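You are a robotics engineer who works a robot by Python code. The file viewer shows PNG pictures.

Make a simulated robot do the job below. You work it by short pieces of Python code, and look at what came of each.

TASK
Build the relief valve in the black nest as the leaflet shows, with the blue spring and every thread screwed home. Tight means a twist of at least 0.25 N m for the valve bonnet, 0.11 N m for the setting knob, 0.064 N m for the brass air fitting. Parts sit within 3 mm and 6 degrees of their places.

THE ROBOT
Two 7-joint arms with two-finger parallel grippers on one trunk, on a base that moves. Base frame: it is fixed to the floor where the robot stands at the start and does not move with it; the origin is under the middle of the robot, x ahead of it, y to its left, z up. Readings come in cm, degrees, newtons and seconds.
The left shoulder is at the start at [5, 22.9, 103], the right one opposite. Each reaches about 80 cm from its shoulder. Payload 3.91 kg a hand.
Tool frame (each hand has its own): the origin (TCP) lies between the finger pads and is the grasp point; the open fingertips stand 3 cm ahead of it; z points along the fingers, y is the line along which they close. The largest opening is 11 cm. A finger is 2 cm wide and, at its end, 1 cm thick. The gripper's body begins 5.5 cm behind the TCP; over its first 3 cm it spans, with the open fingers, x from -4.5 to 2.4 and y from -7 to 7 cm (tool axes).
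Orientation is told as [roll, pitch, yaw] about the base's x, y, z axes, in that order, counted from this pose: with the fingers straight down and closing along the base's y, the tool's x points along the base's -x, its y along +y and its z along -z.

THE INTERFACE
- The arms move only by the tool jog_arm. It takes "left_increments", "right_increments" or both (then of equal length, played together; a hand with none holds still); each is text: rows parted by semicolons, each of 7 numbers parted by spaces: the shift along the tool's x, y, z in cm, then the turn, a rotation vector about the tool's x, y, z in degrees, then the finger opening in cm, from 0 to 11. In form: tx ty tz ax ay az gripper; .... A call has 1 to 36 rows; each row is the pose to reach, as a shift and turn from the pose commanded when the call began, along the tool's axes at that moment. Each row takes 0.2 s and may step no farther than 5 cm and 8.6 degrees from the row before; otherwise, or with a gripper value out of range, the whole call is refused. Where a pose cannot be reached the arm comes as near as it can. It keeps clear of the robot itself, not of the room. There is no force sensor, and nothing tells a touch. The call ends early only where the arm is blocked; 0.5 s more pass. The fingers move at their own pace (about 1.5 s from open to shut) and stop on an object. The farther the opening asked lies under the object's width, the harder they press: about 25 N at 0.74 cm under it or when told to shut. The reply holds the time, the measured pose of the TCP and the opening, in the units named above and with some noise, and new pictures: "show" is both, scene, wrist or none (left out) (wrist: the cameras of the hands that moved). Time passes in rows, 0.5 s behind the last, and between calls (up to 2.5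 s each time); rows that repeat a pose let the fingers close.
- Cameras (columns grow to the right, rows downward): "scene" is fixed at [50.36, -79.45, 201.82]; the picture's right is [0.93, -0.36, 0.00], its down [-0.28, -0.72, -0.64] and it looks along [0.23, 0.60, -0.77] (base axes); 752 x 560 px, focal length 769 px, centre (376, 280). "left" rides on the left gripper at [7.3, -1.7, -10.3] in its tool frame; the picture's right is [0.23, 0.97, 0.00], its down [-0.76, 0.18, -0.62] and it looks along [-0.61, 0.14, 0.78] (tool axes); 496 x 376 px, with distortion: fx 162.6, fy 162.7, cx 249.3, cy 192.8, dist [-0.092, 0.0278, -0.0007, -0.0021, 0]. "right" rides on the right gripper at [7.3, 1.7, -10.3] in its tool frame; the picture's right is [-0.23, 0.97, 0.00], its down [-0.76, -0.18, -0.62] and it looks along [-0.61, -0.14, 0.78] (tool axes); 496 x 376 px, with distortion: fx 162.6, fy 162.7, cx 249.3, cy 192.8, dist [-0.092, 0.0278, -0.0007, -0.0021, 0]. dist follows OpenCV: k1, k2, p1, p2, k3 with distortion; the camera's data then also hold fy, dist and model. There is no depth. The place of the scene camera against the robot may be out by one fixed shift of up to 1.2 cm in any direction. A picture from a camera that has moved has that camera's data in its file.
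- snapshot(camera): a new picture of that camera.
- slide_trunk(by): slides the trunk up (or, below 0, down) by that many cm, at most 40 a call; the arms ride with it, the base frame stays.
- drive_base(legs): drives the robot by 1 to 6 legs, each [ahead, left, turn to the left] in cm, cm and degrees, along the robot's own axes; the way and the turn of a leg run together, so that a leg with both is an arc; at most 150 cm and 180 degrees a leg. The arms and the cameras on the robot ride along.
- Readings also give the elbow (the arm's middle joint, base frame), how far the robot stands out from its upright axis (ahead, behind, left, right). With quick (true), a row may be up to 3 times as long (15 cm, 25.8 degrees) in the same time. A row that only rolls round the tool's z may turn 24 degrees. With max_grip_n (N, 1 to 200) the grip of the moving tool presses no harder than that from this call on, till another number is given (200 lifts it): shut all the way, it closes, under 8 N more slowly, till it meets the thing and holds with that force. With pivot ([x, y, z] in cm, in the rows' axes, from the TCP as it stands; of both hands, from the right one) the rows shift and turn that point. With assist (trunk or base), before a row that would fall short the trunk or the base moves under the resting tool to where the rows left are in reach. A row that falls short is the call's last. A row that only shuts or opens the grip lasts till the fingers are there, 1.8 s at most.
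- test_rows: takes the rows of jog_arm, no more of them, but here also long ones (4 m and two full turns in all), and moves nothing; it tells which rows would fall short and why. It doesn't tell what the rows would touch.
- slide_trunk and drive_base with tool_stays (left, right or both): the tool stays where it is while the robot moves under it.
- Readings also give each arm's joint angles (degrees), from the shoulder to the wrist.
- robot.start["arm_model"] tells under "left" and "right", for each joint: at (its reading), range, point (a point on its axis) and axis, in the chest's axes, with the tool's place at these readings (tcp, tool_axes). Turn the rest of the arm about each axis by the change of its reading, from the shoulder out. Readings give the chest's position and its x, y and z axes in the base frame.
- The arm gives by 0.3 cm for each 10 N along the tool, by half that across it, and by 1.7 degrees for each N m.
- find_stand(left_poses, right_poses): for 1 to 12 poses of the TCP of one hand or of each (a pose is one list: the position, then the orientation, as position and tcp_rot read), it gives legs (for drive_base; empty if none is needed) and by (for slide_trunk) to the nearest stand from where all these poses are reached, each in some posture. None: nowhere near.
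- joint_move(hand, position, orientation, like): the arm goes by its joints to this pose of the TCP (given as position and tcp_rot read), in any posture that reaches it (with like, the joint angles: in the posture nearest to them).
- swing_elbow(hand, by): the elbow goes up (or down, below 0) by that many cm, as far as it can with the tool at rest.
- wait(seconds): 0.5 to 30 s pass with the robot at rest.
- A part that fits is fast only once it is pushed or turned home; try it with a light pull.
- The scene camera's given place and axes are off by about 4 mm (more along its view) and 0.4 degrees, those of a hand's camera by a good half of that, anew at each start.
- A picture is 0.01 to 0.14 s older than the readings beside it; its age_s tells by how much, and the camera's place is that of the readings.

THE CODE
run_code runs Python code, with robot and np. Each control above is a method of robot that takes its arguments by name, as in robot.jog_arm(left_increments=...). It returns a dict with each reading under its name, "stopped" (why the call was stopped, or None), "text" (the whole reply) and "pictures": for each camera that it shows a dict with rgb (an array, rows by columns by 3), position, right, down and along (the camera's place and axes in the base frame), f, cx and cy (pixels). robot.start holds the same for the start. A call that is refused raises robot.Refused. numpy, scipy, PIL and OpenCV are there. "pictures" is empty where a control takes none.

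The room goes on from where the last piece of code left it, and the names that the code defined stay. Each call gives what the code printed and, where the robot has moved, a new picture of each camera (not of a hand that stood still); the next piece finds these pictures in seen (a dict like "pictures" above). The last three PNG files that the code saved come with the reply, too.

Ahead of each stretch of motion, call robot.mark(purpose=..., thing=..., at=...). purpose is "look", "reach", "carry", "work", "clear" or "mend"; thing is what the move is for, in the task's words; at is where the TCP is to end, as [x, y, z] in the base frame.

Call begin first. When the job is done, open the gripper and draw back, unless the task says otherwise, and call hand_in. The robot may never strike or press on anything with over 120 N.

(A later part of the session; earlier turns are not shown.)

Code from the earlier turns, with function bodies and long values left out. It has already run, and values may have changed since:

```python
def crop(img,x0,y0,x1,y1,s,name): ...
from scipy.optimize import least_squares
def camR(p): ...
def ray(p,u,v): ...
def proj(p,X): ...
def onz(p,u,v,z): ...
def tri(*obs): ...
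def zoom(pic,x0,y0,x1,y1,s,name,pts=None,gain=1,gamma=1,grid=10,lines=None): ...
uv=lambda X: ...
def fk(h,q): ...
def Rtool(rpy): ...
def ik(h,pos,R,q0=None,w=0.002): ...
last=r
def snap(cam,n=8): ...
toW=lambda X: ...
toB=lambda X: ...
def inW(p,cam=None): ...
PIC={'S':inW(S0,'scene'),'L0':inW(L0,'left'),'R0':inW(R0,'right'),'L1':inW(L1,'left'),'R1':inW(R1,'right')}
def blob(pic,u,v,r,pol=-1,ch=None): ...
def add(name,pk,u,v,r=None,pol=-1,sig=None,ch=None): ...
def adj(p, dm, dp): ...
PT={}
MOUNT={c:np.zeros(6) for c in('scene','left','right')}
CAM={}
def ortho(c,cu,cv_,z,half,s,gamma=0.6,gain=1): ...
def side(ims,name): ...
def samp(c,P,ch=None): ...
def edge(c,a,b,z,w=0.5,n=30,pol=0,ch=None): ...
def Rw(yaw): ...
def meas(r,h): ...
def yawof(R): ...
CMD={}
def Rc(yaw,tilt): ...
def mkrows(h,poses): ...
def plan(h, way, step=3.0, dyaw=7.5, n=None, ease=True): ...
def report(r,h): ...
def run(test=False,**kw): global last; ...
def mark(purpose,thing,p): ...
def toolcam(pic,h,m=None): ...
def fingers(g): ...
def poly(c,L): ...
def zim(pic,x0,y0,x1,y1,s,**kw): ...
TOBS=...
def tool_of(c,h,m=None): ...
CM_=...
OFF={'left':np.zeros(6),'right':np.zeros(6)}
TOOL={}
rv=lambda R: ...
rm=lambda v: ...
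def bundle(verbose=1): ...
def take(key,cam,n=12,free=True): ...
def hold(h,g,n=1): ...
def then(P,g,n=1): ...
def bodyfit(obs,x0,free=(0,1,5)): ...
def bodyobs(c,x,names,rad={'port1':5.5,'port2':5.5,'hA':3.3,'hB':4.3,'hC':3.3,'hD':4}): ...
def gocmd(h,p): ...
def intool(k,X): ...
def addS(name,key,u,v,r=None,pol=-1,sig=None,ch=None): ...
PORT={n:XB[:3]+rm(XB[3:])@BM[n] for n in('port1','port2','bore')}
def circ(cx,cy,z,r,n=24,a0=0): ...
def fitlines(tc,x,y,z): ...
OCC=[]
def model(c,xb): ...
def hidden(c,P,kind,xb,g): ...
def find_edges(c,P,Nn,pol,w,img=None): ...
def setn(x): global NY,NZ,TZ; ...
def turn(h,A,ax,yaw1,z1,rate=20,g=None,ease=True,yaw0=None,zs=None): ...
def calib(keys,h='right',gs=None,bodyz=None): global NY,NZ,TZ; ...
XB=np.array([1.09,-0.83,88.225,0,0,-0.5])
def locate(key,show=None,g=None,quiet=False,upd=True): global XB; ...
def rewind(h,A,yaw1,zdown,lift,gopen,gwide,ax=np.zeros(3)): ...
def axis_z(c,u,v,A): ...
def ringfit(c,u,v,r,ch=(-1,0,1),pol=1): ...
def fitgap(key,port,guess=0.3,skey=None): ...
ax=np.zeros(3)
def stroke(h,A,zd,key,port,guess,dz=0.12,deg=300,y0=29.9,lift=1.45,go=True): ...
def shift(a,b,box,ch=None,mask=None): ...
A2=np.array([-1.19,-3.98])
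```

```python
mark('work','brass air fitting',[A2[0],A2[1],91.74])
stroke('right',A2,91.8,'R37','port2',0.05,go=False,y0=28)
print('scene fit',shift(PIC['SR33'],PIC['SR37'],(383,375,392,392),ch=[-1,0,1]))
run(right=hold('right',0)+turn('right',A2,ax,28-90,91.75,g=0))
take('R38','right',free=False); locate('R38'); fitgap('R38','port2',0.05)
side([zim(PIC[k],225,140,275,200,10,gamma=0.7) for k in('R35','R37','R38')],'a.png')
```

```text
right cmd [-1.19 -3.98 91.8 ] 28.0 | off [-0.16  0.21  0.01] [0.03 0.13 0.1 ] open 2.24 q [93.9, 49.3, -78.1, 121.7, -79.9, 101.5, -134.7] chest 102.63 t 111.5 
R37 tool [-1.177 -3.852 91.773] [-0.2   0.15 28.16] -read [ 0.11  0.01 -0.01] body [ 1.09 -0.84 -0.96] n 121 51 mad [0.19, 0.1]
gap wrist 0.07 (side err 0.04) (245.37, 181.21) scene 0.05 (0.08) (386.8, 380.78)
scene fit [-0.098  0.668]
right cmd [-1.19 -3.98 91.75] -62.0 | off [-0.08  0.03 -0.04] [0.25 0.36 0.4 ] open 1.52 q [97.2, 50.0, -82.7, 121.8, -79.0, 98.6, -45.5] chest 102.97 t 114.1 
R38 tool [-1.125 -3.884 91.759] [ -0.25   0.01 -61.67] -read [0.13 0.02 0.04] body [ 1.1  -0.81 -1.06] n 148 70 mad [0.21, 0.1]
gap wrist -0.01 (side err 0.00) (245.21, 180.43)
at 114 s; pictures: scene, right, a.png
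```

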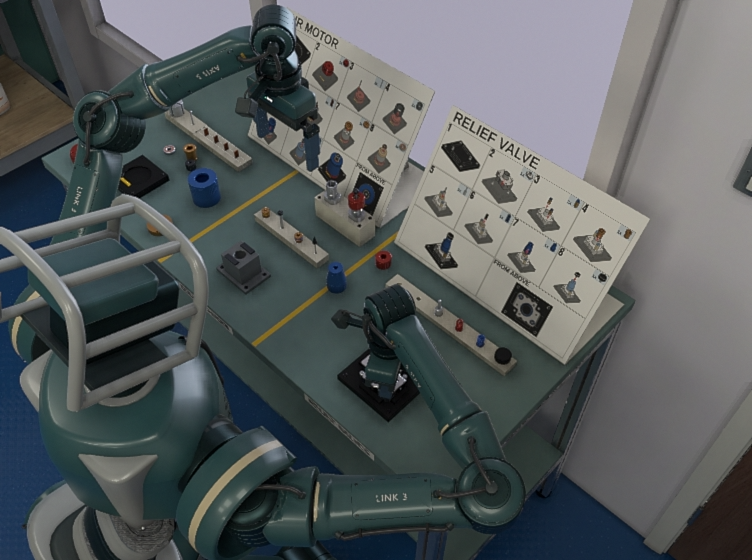

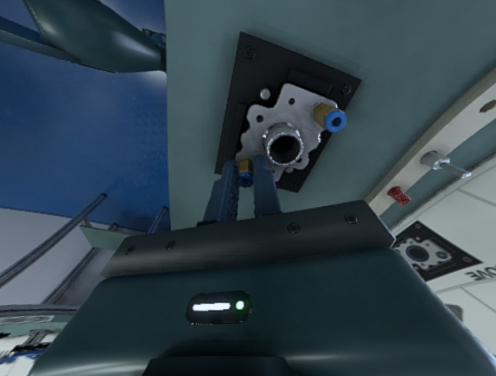

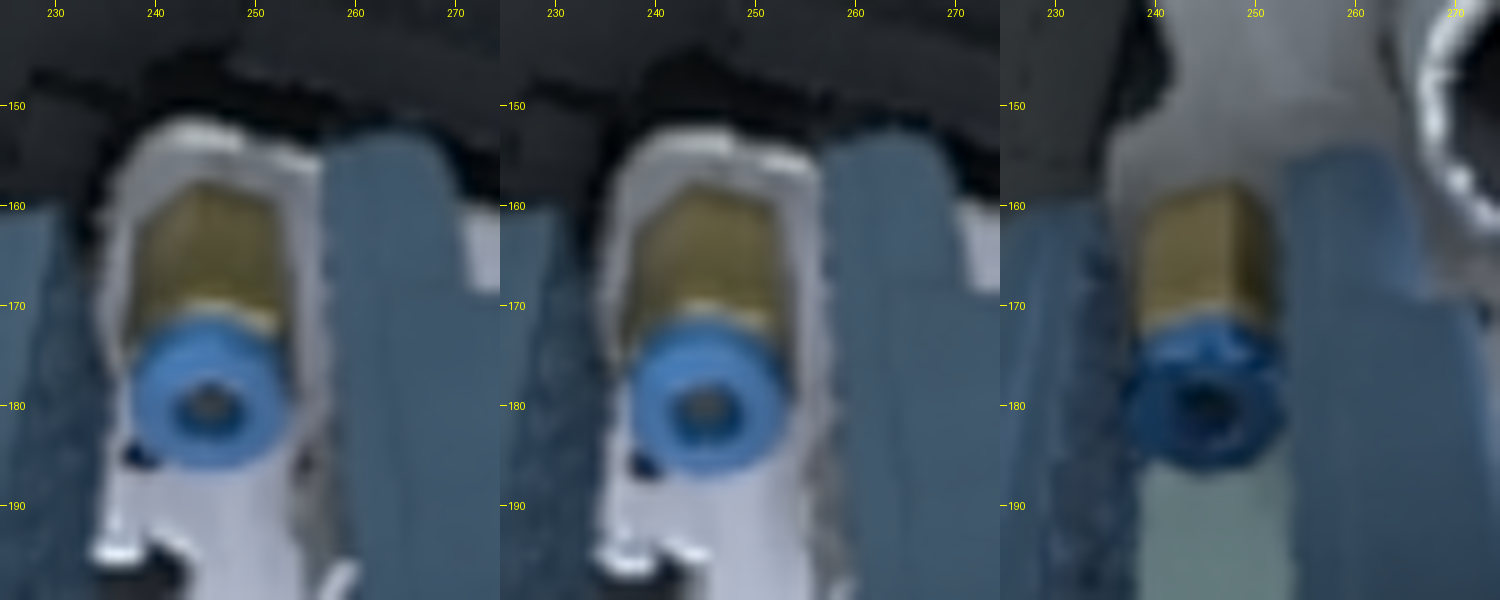

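```python
take('L4','left',free=False)
side([zim(PIC['S'],175,135,210,175,20,gamma=0.7,grid=5),zim(PIC['L4'],360,140,400,180,20,gamma=0.7,grid=5)],'a.png')
side([zim(PIC['L0'],345,168,385,200,20,gamma=0.7,grid=5),zim(PIC['S'],583,220,640,262,15,gamma=0.8,grid=5)],'b.png')
print(tri((CAM['S'],190.3,161.3),(CAM['L1'],374.8,156),(CAM['L0'],356.8,182)))
print(last['left_position'],last['left_joint angles'],toW(last['left_position'])-CMD['left']['p'],last['left_tcp_rot'])
```

```text
(array([12.266, 67.857, 86.29 ]), [0.21, 0.04, 0.17])
[73.15, 16.67, 119.61] [137.1, 19.2, -102.6, 59.5, -52.4, 115.1, -136.1] [-0.072  0.06   0.087] [0.0, -0.1, 24.9]
at 114 s; pictures: a.png, b.png
```

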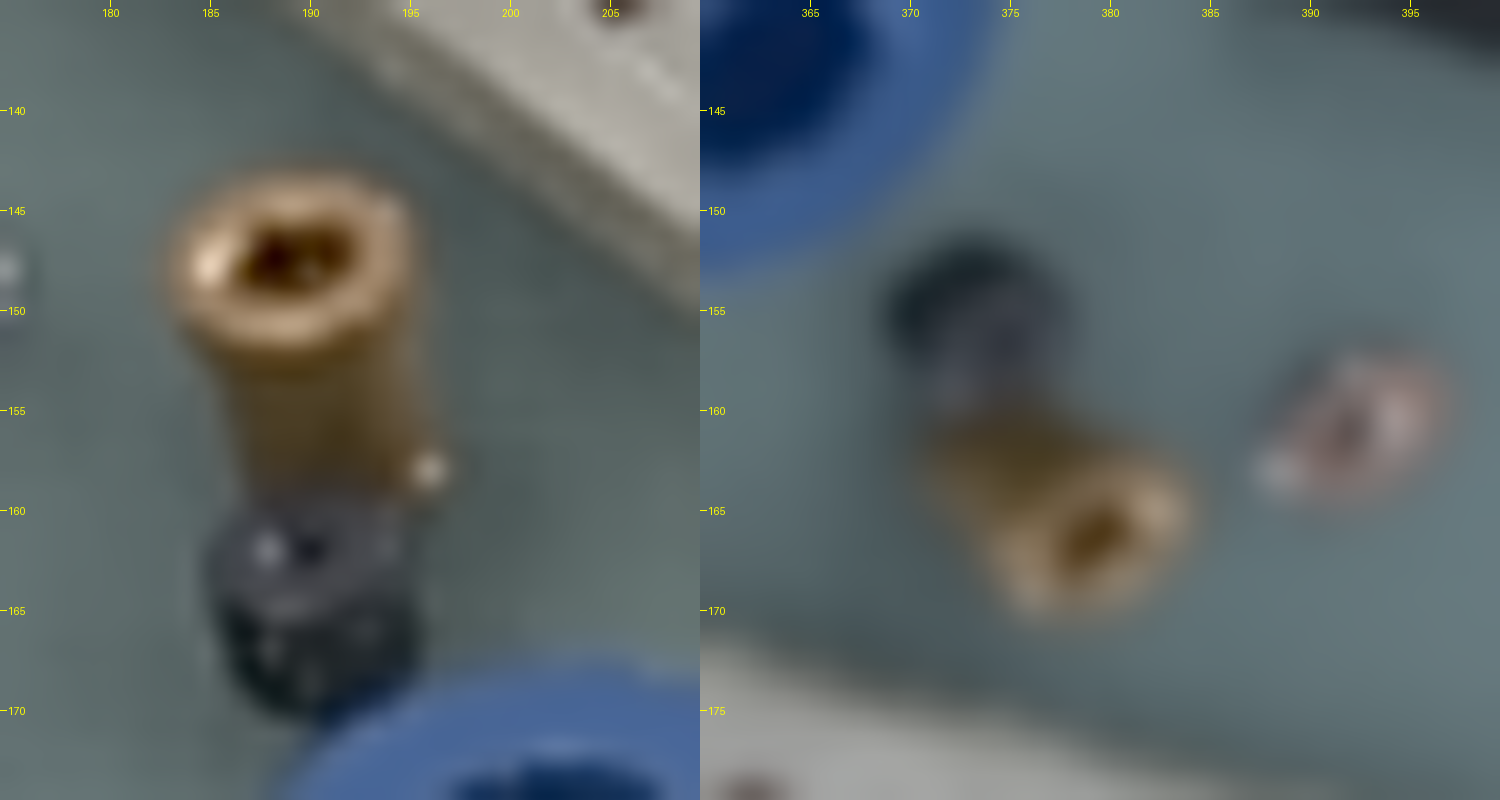

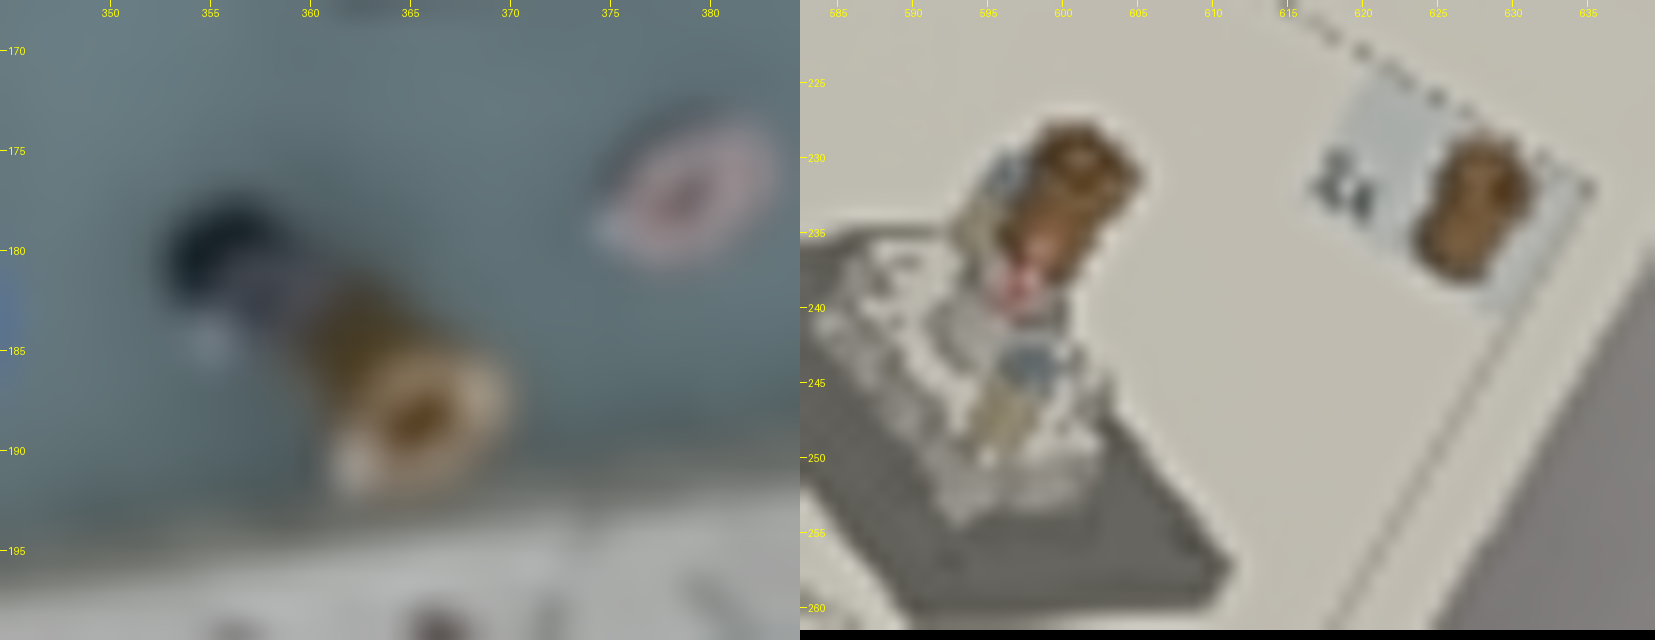

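```python
p=CMD['right']['p'].copy()
mark('clear','brass air fitting',[p[0],p[1],95])
run(right=hold('right',2.3))
nL=16
PR=plan('right',[dict(p=[p[0],p[1],94.8],g=2.6),dict(p=[p[0]+0.5,p[1]-1.5,96.2],yaw=-56),dict(p=[11,-19,98],yaw=0)],n=nL,step=1.6,dyaw=5)
PL=plan('left',[dict(p=[12.8,62,99],yaw=28,g=4.4),dict(p=[14.2,70,94.5],yaw=32,g=3.9),dict(p=[14.25,70.45,92.3])],n=nL,step=4)
for P,h in((PR,'right'),(PL,'left')):
    Q=np.array([np.r_[CMD[h]['p'],CMD[h]['yaw']]]+[np.r_[a[0],a[1]] for a in P]); print(np.linalg.norm(np.diff(Q[:,:3],axis=0),axis=1).max(),abs(np.diff(Q[:,3])).max())
r=run(test=True,left=PL,right=PR)
if 'every row' in r['text']:
    mark('reach','valve seat bush',[14.25,70.45,89.2])
    run(left=PL,right=PR)
    take('L5','left'); take('R39','right'); take('S39','scene')
    zoom(CAM['L5'],200,100,320,205,10,'a.png',gamma=0.7,pts=proj(CAM['L5'],[PT['bush'],PT['bearing']]))
```

```text
right cmd [-1.19 -3.98 91.75] -62.0 | off [-0.    0.12  0.05] [ 0.34  0.18 -0.3 ] open 2.3 q [97.3, 49.9, -82.7, 121.7, -79.0, 98.6, -45.0] chest 102.97 t 114.8 
1.594851589182779 4.971848702498384
3.5699654986905505 2.49334846210704
every row is in reach
left cmd [14.25 70.45 92.3 ] 32.0 | off [ 0.03 -0.02  0.05] [ 0.16 -0.25 -0.1 ] open 3.96 q [112.8, 52.8, -121.6, 40.3, -71.5, 91.9, -163.9] chest 102.77 t 119.1 
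right cmd [ 11. -19.  98.] 0.0 | off [-0.06  0.2   0.08] [ 0.2  -0.05  0.1 ] open 2.62 q [103.5, 54.1, -83.5, 86.4, -83.0, 107.8, -146.4] chest 102.77 t 119.1
at 119 s; pictures: scene, right, left, a.png
```

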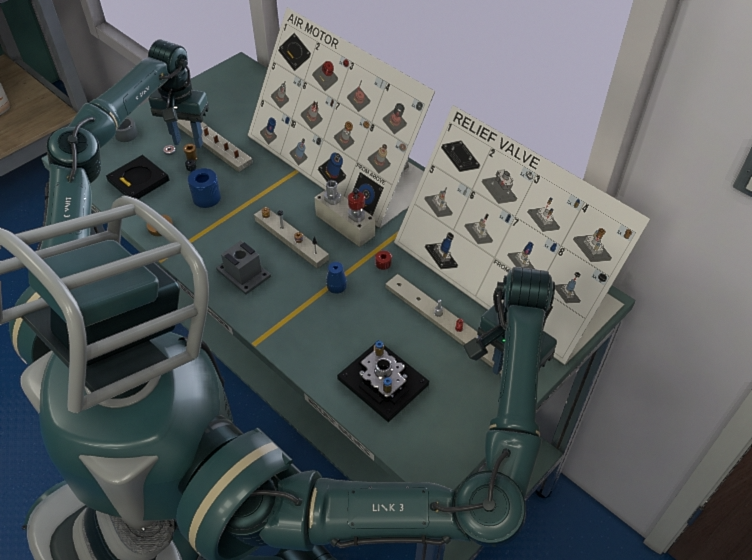

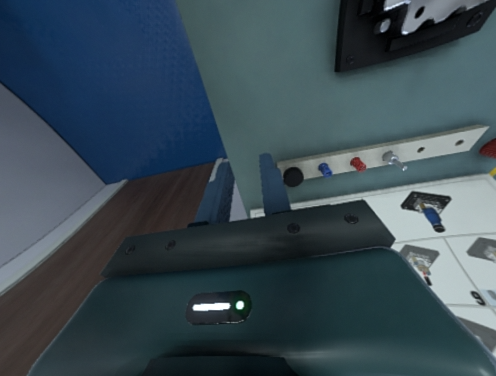

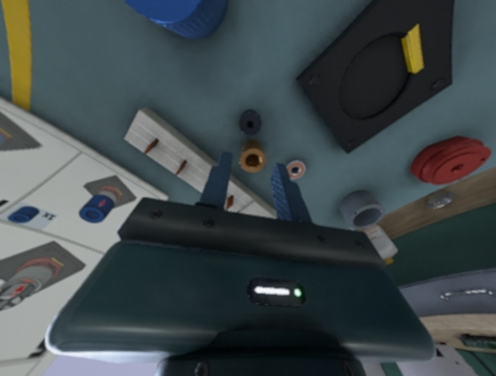

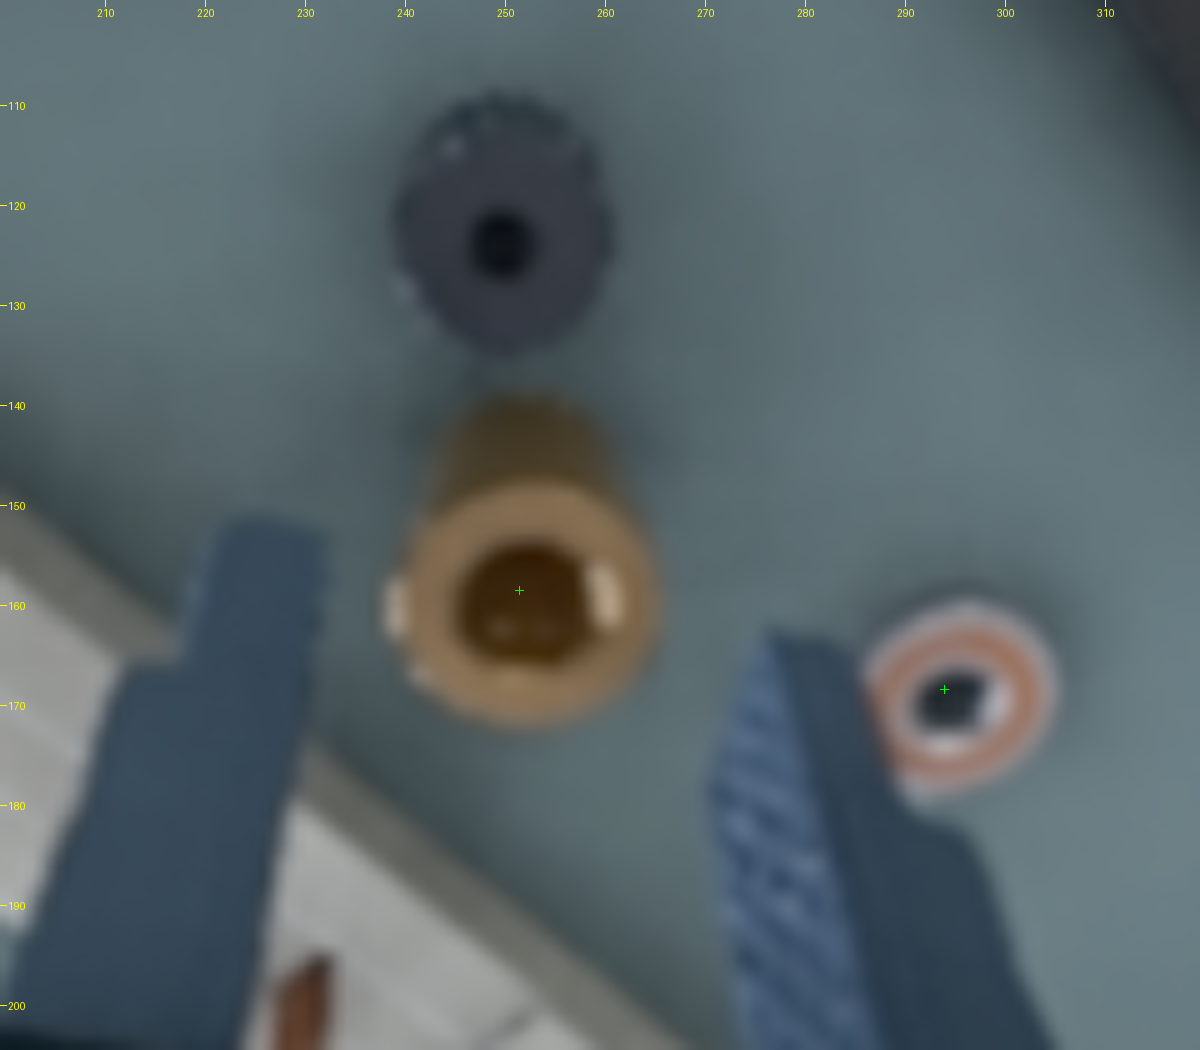

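```python
def bundle_keep(v=0):
    m,o=MOUNT['right'].copy(),OFF['right'].copy(); bundle(v); MOUNT['right'],OFF['right']=m,o
add('bush','L5',252.6,160.1,sig=0.3); add('bearing','L5',295.4,169.4,sig=0.3); add('nut','L5',249.7,124,4.5,-1); addS('nut','S',190,162); addS('bush','S',189.2,147.6); add('nut','L4',374.7,156.5); add('bush','L4',379.3,166.4); add('bearing','L4',392.7,161)
TOBS['left']+=[([1,-1.98,3],232.2,152.4),([1,1.98,3],276.3,162.2),([-1,1.98,3],269.9,179)]
bundle_keep(); print(PT['bush'],PT['nut'],PT['bearing'],MOUNT['left'],OFF['left']); print(intool('L5',PT['bush']),TOOL['L5'][0]-CM_['L5'][0],yawof(TOOL['L5'][1]))
b=PT['bush']; c=CAM['L5']
L=lambda c:[proj(c,circ(*b,1.33)),proj(c,circ(*b,0.75)),proj(c,circ(b[0],b[1],84.65,1.08))]
side([zim(c,230,130,275,180,16,gamma=0.7,lines=L(c)),zim(CAM['S'],175,135,210,175,20,gamma=0.7,lines=L(CAM['S']))],'a.png')
```

```text
[14.399 70.597 87.552] [12.31  68.062 86.227] [12.322 76.212 85.153] [-0.286  0.004 -0.312  0.287 -0.04   0.083] [ 0.053 -0.068 -0.017  0.069 -0.059 -0.059]
[-0.18   0.123  4.728] [ 0.053 -0.061 -0.021] [ 0.033 -0.145 31.917]
at 119 s; pictures: a.png
```

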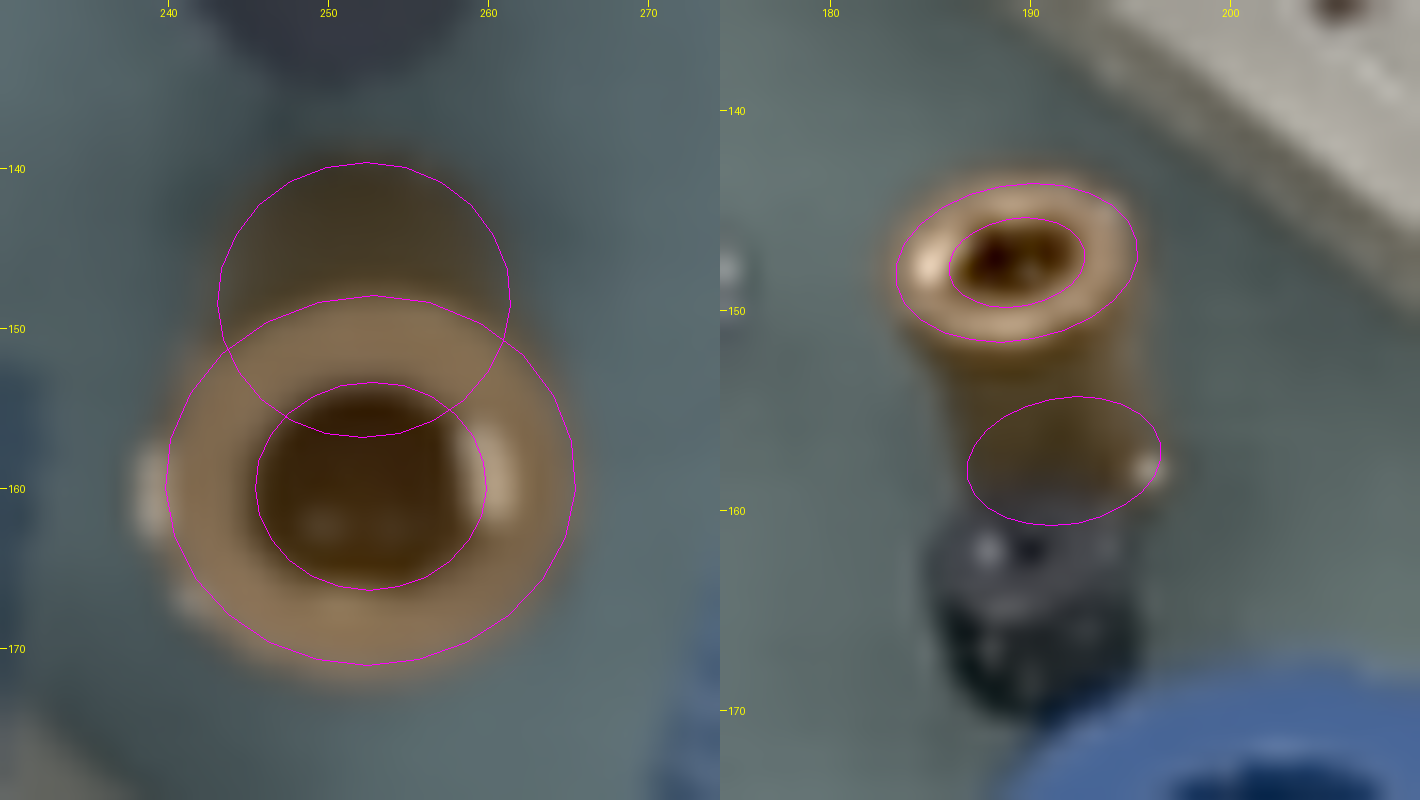

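```python
tg=np.array([14.345,70.655,89.27])
mark('reach','valve seat bush',tg)
run(left=then(plan('left',[dict(p=[tg[0],tg[1],91.2]),dict(p=tg,g=3.6)],n=4),0,1),max_grip_n=200)
take('L6','left',free=False)
mark('carry','valve seat bush',[1.1,-0.85,93.5])
run(left=plan('left',[dict(p=[tg[0],tg[1],92.3])],n=3))
take('L7','left'); take('SL7','scene')
tl=toolcam(PIC['L7'],'left',MOUNT['left'])
def bushlines(tc,x,y,z): return [proj(tc,circ(x,y,z,1.37)),proj(tc,circ(x,y,z,0.72)),proj(tc,circ(x,y,z+2.92,1.1))]
side([zim(PIC[k],225,135,282,200,12,gamma=0.7,lines=bushlines(tl,0,0,1.7)) for k in('L6','L7')],'a.png')
```

```text
left cmd [14.34 70.66 89.27] 32.0 | off [-0.06 -0.09  0.12] [ 0.11 -0.17 -0.1 ] open 2.63 q [109.7, 54.2, -121.3, 42.3, -71.4, 88.5, -163.2] chest 102.77 t 120.7 
left cmd [14.34 70.66 92.3 ] 32.0 | off [-0.09 -0.02  0.05] [ 0.11 -0.17 -0.1 ] open 2.62 q [112.3, 52.8, -120.6, 39.7, -72.1, 92.4, -164.2] chest 102.77 t 121.7
at 122 s; pictures: scene, left, a.png
```

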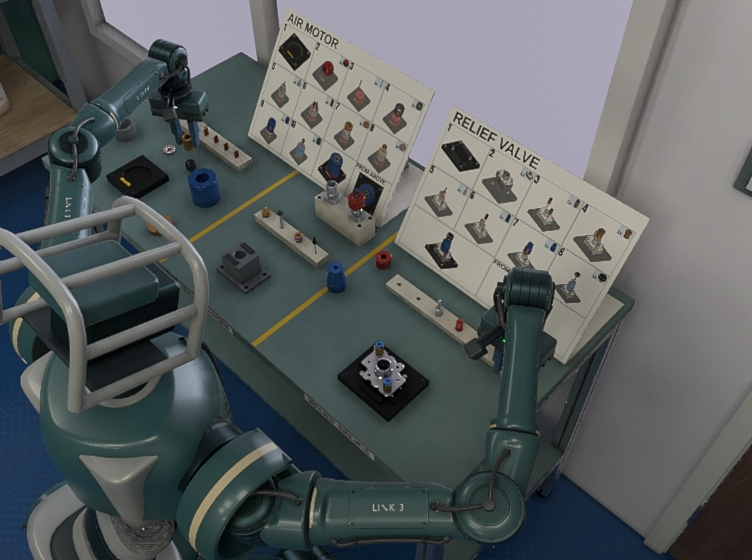

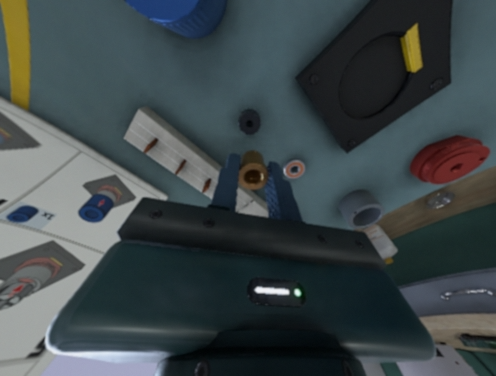

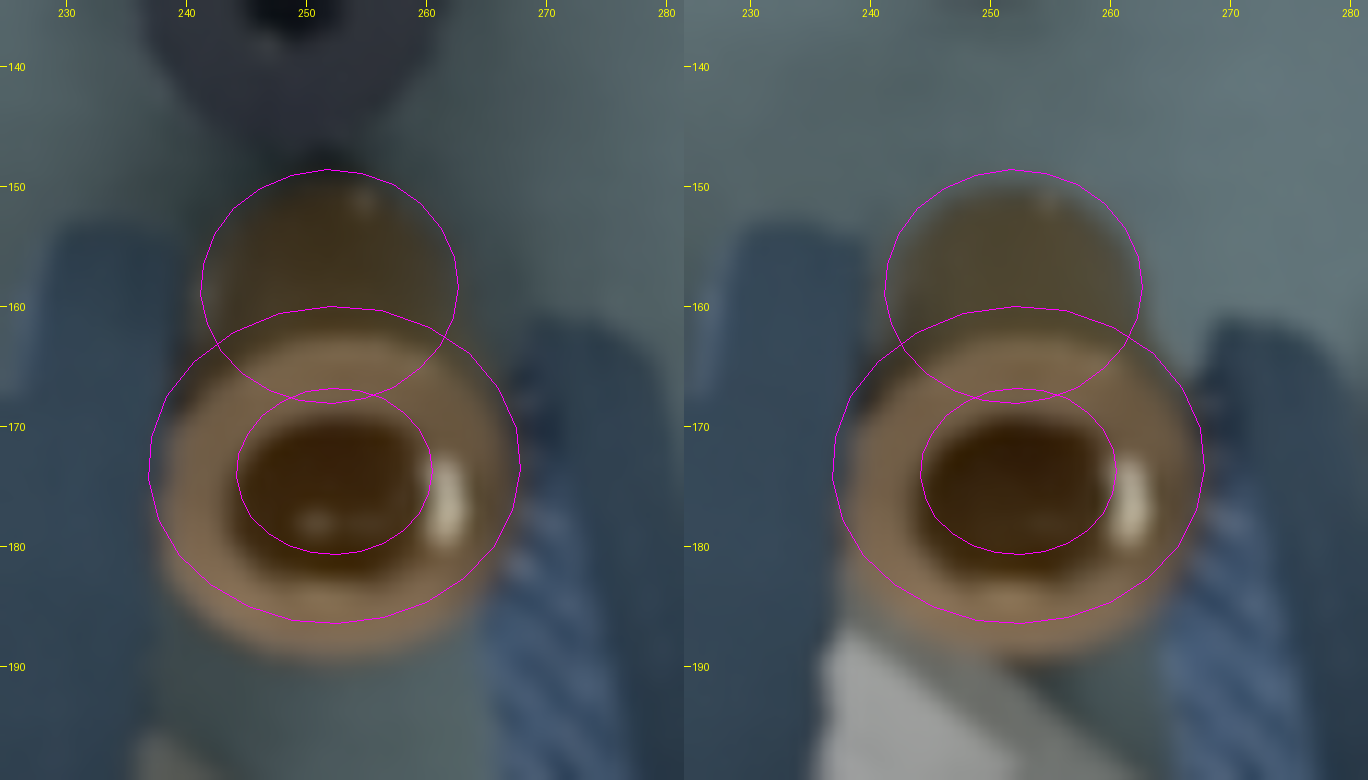

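```python
OCC.append((*PORT['port2'][:2],0.9,91.0))
hb=np.r_[PORT['bore'][:2]-OFF['left'][:2]-(Rw(32)@[-0.15,0,0])[:2],95.7]; print(hb)
P=plan('left',[dict(p=[tg[0]-0.3,tg[1]-1.5,95.5]),dict(p=[13,63,98.5]),dict(p=[hb[0]+0.8,hb[1]+4,98.3]),dict(p=[hb[0],hb[1]+0.4,97.2]),dict(p=hb)],step=4.0,n=24)
r=run(test=True,left=P)
if 'every row' in r['text']:
    mark('carry','valve seat bush',[hb[0],hb[1],93.5])
    run(left=P)
    take('L8','left'); take('S40','scene'); take('R40','right',free=False); locate('L8',show='b.png')
    side([zim(PIC['L8'],225,125,282,200,12,gamma=0.7,lines=[proj(CAM['L8'],circ(*PORT['bore'],1.12))]),zim(PIC['S40'],360,325,410,385,15,gamma=0.7)],'a.png')
    zoom(PIC['R40'],330,0,496,80,8,'c.png',gamma=0.7)
```

```text
[ 0.922 -0.825 95.7  ]
every row is in reach
left cmd [ 0.92 -0.82 95.7 ] 32.0 | off [-0.11 -0.11 -0.16] [ 0.11 -0.17 -0.1 ] open 2.62 q [122.1, -13.5, -105.9, 70.9, -52.3, 80.8, -71.2] chest 102.89 t 126.9 
L8 tool [ 0.866 -1.082 95.613] [ 0.07 -0.13 31.91] -read [-0.02 -0.02  0.1 ] body [ 1.12 -0.83 -0.64] n 106 66 mad [0.21, 0.1]
at 127 s; pictures: scene, left, b.png, a.png, c.png
```

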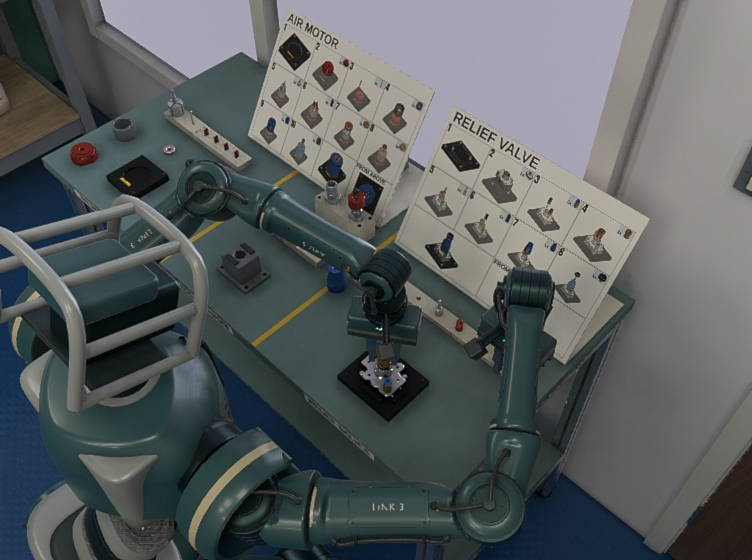

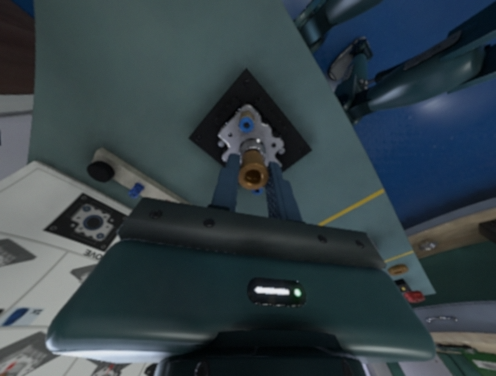

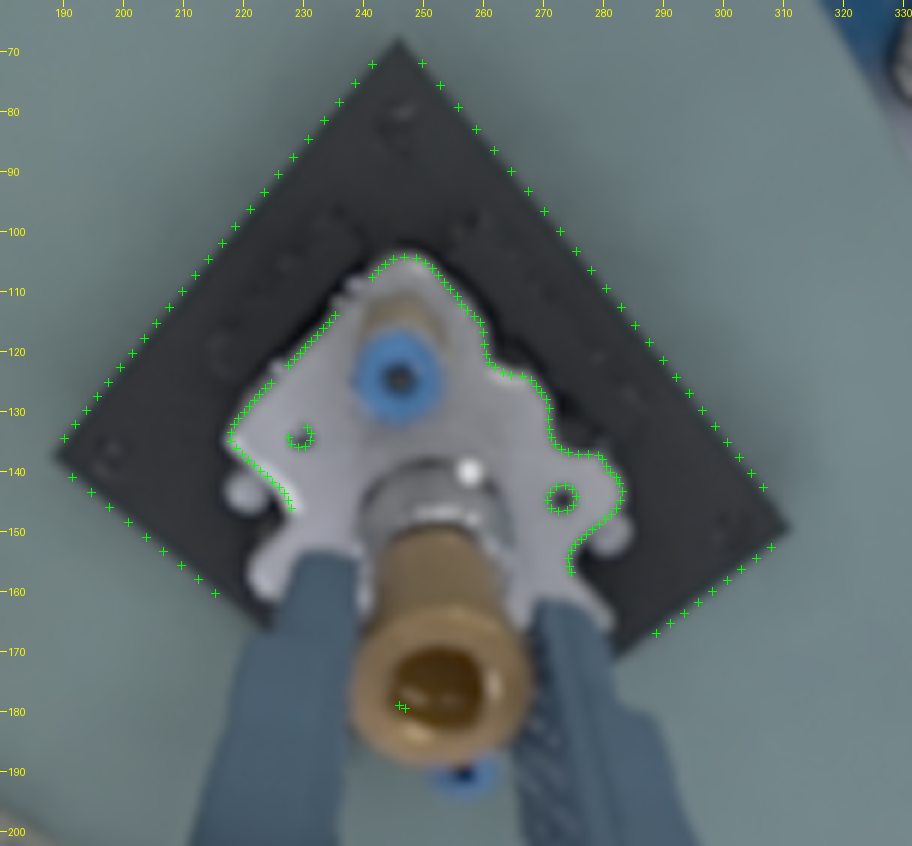

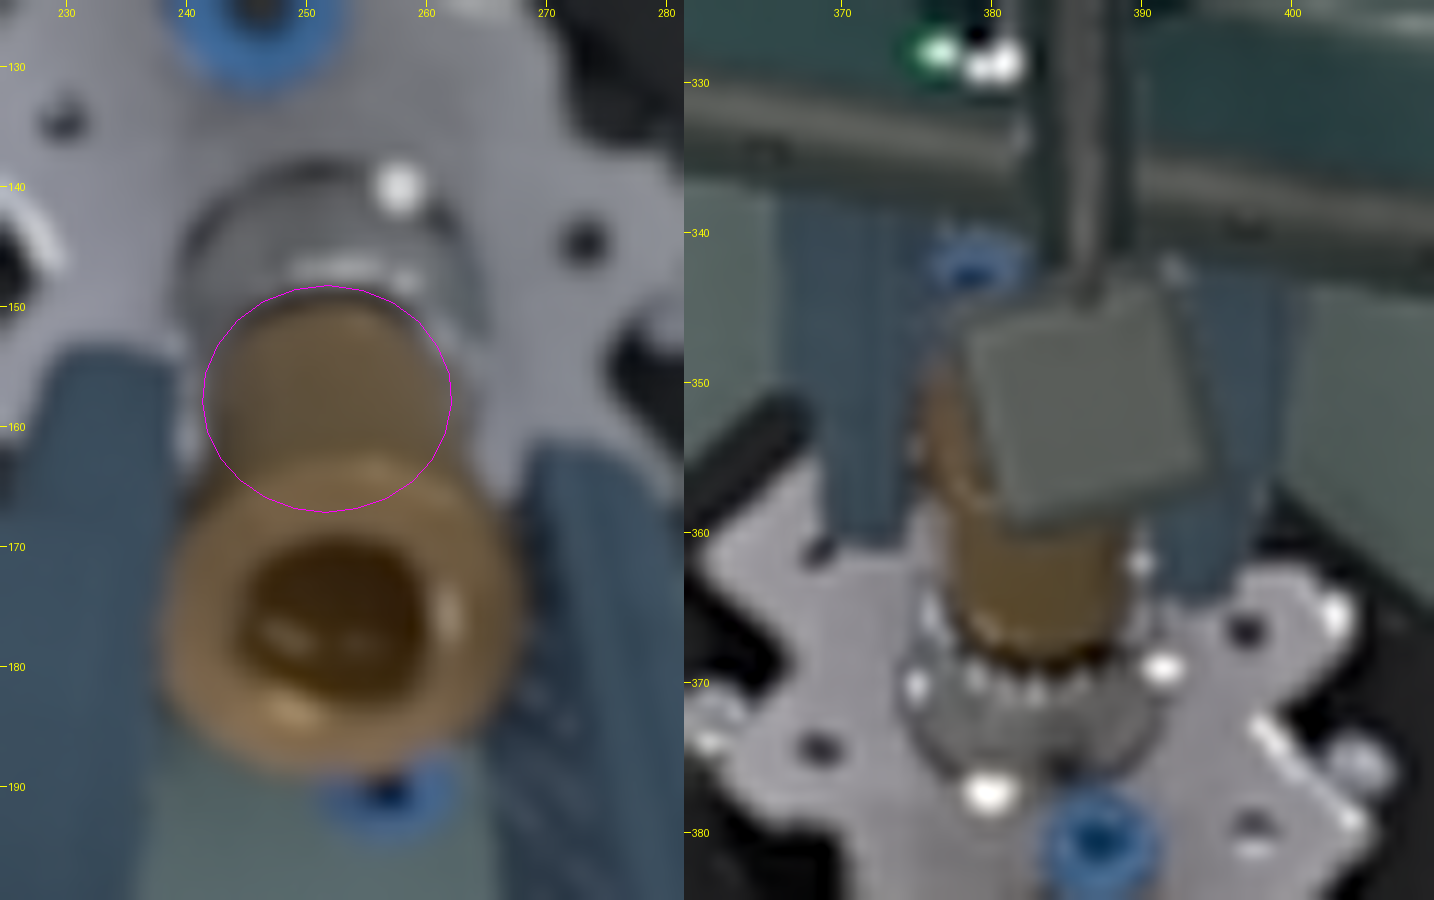

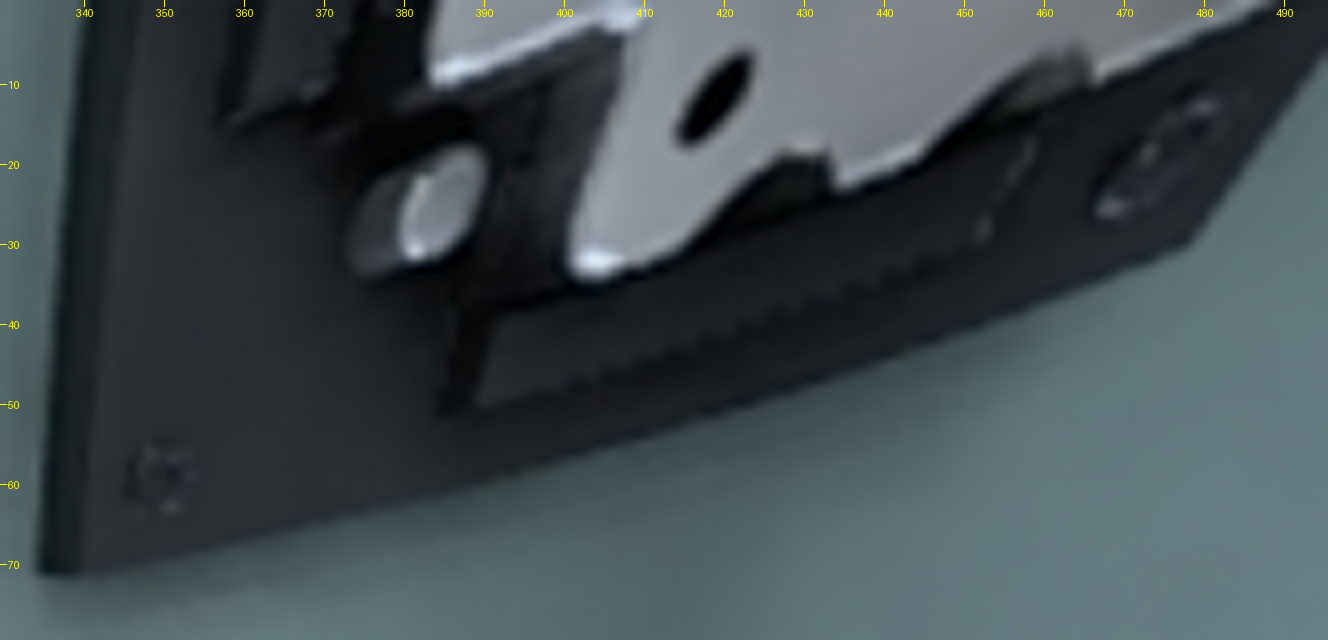

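```python
add('nut','L6',*blob(PIC['L6'],248.3,137,5),sig=0.3)
bundle_keep(); c=CAM['L6']; pb=proj(c,PT['bearing'])[0]; print(pb)
add('nut','L7',*blob(PIC['L7'],248.5,123,4.5),sig=0.25); add('bearing','L7',*blob(PIC['L7'],293.6,169.5,4.5),sig=0.3); add('bearing','L5',*blob(PIC['L5'],294.5,169.5,4.5),sig=0.3)
CM_['L6']=(np.array([14.345,70.655,89.27]),Rw(32))
bundle_keep(); print([ (k,TOOL[k][0],TOOL[k][0]-CM_[k][0]) for k in('L5','L6','L7')],PT['bush'],PT['nut']); print('bush top in tool',intool('L6',PT['bush']))
locate('L8')
def cfit(items,x0,prior,it=3,w=2.0):
    # items: (cam, fn(x)->(centre,r), angles, polarity, channel)
    x=np.array(x0,float)
    def pts(x,fn,a):
        cen,r=fn(x); d=np.stack([np.cos(a),np.sin(a),0*a],1); return np.array(cen)+r*d,d
    for i in range(it):
        D=[]
        for c,fn,a,pol,ch in items:
            a=np.radians(a); P,d=pts(x,fn,a); img=c['f32']@np.array(ch,np.float32)
            E,n,st,ins=find_edges(c,P,d,np.full(len(a),float(pol)),w if i else w+1.2,img); D.append((c,fn,a[ins],E[ins],n[ins]))
        def f(y):
            f.r=[((proj(c,pts(y,fn,a)[0])-E)*n).sum(1) for c,fn,a,E,n in D]; r=np.concatenate(f.r)
            return np.r_[np.sign(r)*np.sqrt(np.log1p((r/0.4)**2)),(y-np.array(x0))/np.array(prior)]
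        x=least_squares(f,x).x
    f(x); print('cfit',x,[(len(r),round(float(np.median(abs(r))),2)) for r in f.r if len(r)]); return x
for k in('L7','L8'):
  tl=toolcam(PIC[k],'left',MOUNT['left']); zt=intool('L6',PT['bush'])[2]
  xt=cfit([(tl,lambda x:([x[0],x[1],zt],x[2]),np.r_[-40:41:5,140:221:5],-1,[1,0,-0.5]),(tl,lambda x:([x[0],x[1],zt],x[3]),np.r_[-100:41:10,170:260:10],1,[.3,.4,.3]),
         (tl,lambda x:([x[4],x[5],zt+2.9],x[6]),np.r_[-80:81:5],-1,[1,0,-1])],[-0.2,0,1.33,0.72,-0.15,0,1.08],[.5,.5,.1,.1,.5,.5,.1])
L=[proj(tl,circ(xt[0],xt[1],zt,xt[2])),proj(tl,circ(xt[0],xt[1],zt,xt[3])),proj(tl,circ(xt[4],xt[5],zt+2.9,xt[6]))]
side([zim(PIC[k],230,140,277,195,14,gamma=0.7,lines=L) for k in('L7','L8')],'a.png'); print('bore in tool',intool('L8',PORT['bore']))
```

```text
[300.619 183.051]
[('L5', array([14.32 , 70.462, 92.321]), array([0.07 , 0.012, 0.021])), ('L6', array([14.32 , 70.577, 89.262]), array([-0.025, -0.078, -0.008])), ('L7', array([14.338, 70.592, 92.324]), array([-0.007, -0.063,  0.024]))] [14.475 70.727 87.447] [12.366 68.177 86.139]
bush top in tool [-0.207  0.044  1.816]
L8 tool [ 0.863 -1.088 95.615] [ 0.07 -0.13 31.92] -read [-0.03 -0.03  0.1 ] body [ 1.11 -0.84 -0.57] n 107 66 mad [0.21, 0.1]
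cfit [-0.339  0.098  1.418  0.795 -0.222  0.043  1.126] [(34, 0.09), (24, 0.18), (33, 0.08)]
cfit [-0.334  0.113  1.428  0.773 -0.134  0.03   1.091] [(34, 0.11), (24, 0.2), (33, 0.1)]
bore in tool [-0.333  0.074  5.443]
at 127 s; pictures: a.png
```

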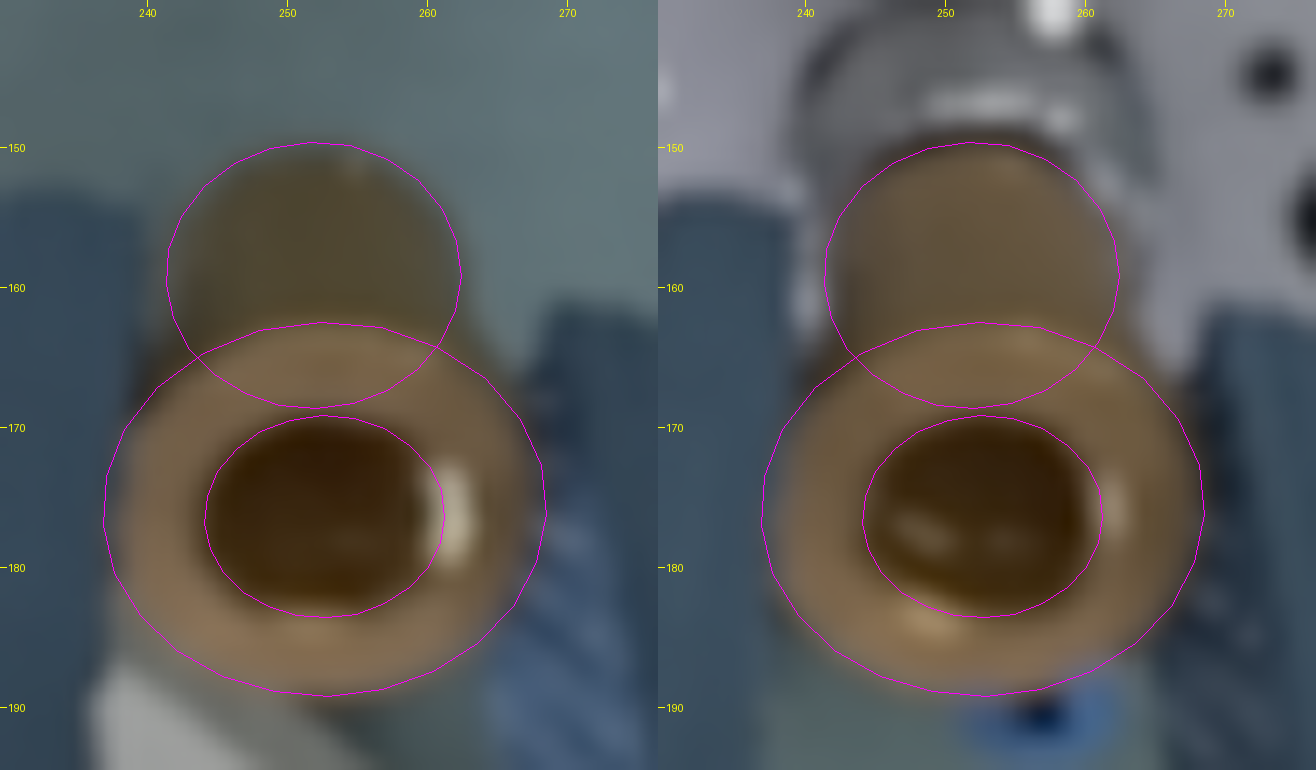

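```python
def scam(key):
    s=dict(CAM['S']); s['f32']=PIC[key]['f32']
    # tie the scene camera to the body's present outline
    for it in range(2):
        P,Nn,pol,kind=model(s,XB); ok=~hidden(s,P,kind,XB,0)&(kind==0); E,n,st,ins=find_edges(s,P[ok],Nn[ok],pol[ok],1.5); o=ins&(st>15); P=P[ok][o]; E=E[o]; n=n[o]; pb=pol[ok][o]
        f=lambda y:((proj(s,P)+y[:2]-E)*n).sum(1)+y[2]*pb
        y=least_squares(f,[0,0,0],loss='cauchy',f_scale=0.25).x; s['cx']=s['cx']+y[0]; s['cy']=s['cy']+y[1]
    print('scene tie',s['cx']-376,s['cy']-280,len(P),np.median(abs(f(y))).round(2)); return s
s=scam('S40'); c=CAM['L8']; tp,tR=TOOL['L8']
b0=tp+tR@[-0.15,0.03,4.7]
for rr in(1.05,1.1):
    xb_=cfit([(c,lambda x:(x[:3],rr),np.r_[135:300:5],-1,[1,0,-1]),(s,lambda x:(x[:3],rr),np.r_[135:310:8],-1,[1,0,-1])],b0,[.5,.5,.5],w=1.5)
    print(rr,xb_-PORT['bore'],intool('L8',xb_))
s39=scam('S39')
xo=cfit([(s39,lambda x:([*PORT['bore'][:2],x[0]],x[1]),np.r_[0:360:10],1,[.3,.4,.3])],[90.17,1.1],[.3,.2],w=1.2)
side([zim(s,370,345,398,378,24,gamma=0.7,lines=[proj(s,circ(*xb_,1.1)),proj(s,circ(*PORT['bore'],1.11)),proj(s,circ(xb_[0],xb_[1],xb_[2]+2.9,1.33))]),zim(s39,370,345,398,378,24,gamma=0.7,lines=[proj(s39,circ(*PORT['bore'],1.11))])],'a.png')
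```

```text
scene tie -0.14384800222171634 0.020890643425559574 66 0.08
cfit [ 0.874 -1.073 91.083] [(33, 0.1), (22, 0.1)]
1.05 [-0.24  -0.236  0.909] [-0.007  0.001  4.532]
cfit [ 0.942 -1.012 91.017] [(33, 0.1), (22, 0.2)]
1.1 [-0.172 -0.176  0.844] [-0.097  0.017  4.598]
scene tie -0.17223418887829212 0.0028098644257852357 97 0.1
cfit [90.254  1.079] [(36, 0.08)]
at 127 s; pictures: a.png
```

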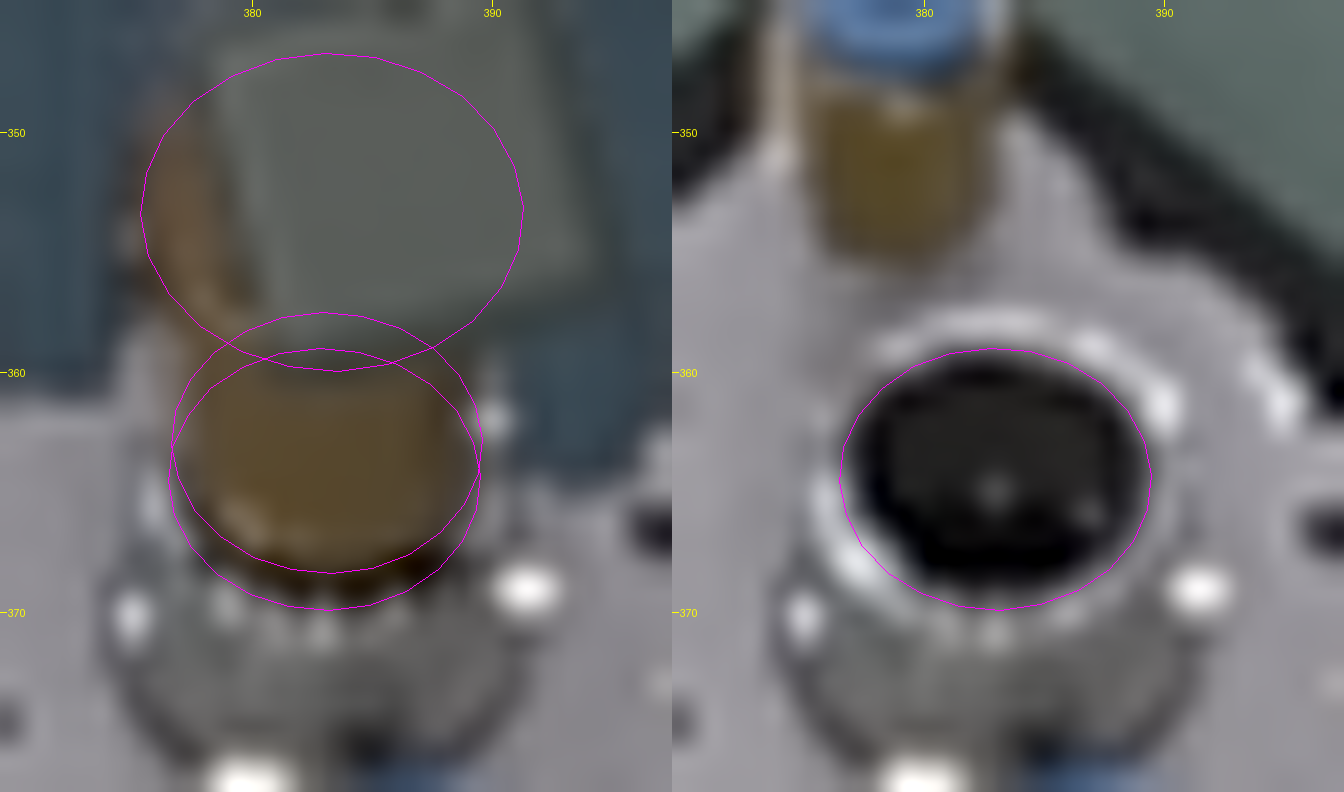

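```python
tg=CMD['left']['p']+np.array([0.21,0.205,-0.65])
mark('carry','valve seat bush',[tg[0],tg[1],93.5])
run(left=plan('left',[dict(p=tg)],n=2,ease=False))
take('L9','left'); take('S41','scene'); locate('L9')
s=scam('S41'); c=CAM['L9']; tp,tR=TOOL['L9']; b0=tp+tR@[-0.02,0.01,4.55]; print('by hand',b0-PORT['bore'])
xb_=cfit([(c,lambda x:(x[:3],1.05),np.r_[135:300:5],-1,[1,0,-1]),(s,lambda x:(x[:3],1.05),np.r_[135:310:8],-1,[1,0,-1])],b0,[.5,.5,.1],w=1.5); print(xb_-PORT['bore'],intool('L9',xb_))
side([zim(c,230,135,277,185,14,gamma=0.7,lines=[proj(c,circ(*PORT['bore'],1.1))]),zim(s,370,345,398,378,21,gamma=0.7,lines=[proj(s,circ(*PORT['bore'],1.1))])],'a.png')
```

```text
left cmd [ 1.13 -0.62 95.05] 32.0 | off [ 0.02 -0.17 -0.11] [ 0.11 -0.17 -0.1 ] open 2.62 q [121.4, -13.2, -106.4, 71.1, -52.8, 80.2, -71.5] chest 102.89 t 127.8 
L9 tool [ 1.212 -0.837 95.024] [ 0.06 -0.18 31.93] -read [-0.02  0.    0.11] body [ 1.12 -0.84 -0.47] n 117 66 mad [0.18, 0.09]
scene tie -0.16645012779525814 0.028897338524359384 66 0.09
by hand [0.114 0.033 0.301]
cfit [ 1.118 -0.865 90.628] [(33, 0.19), (22, 0.11)]
[-0.001 -0.026  0.455] [0.109 0.021 4.396]
at 128 s; pictures: scene, left, a.png
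```

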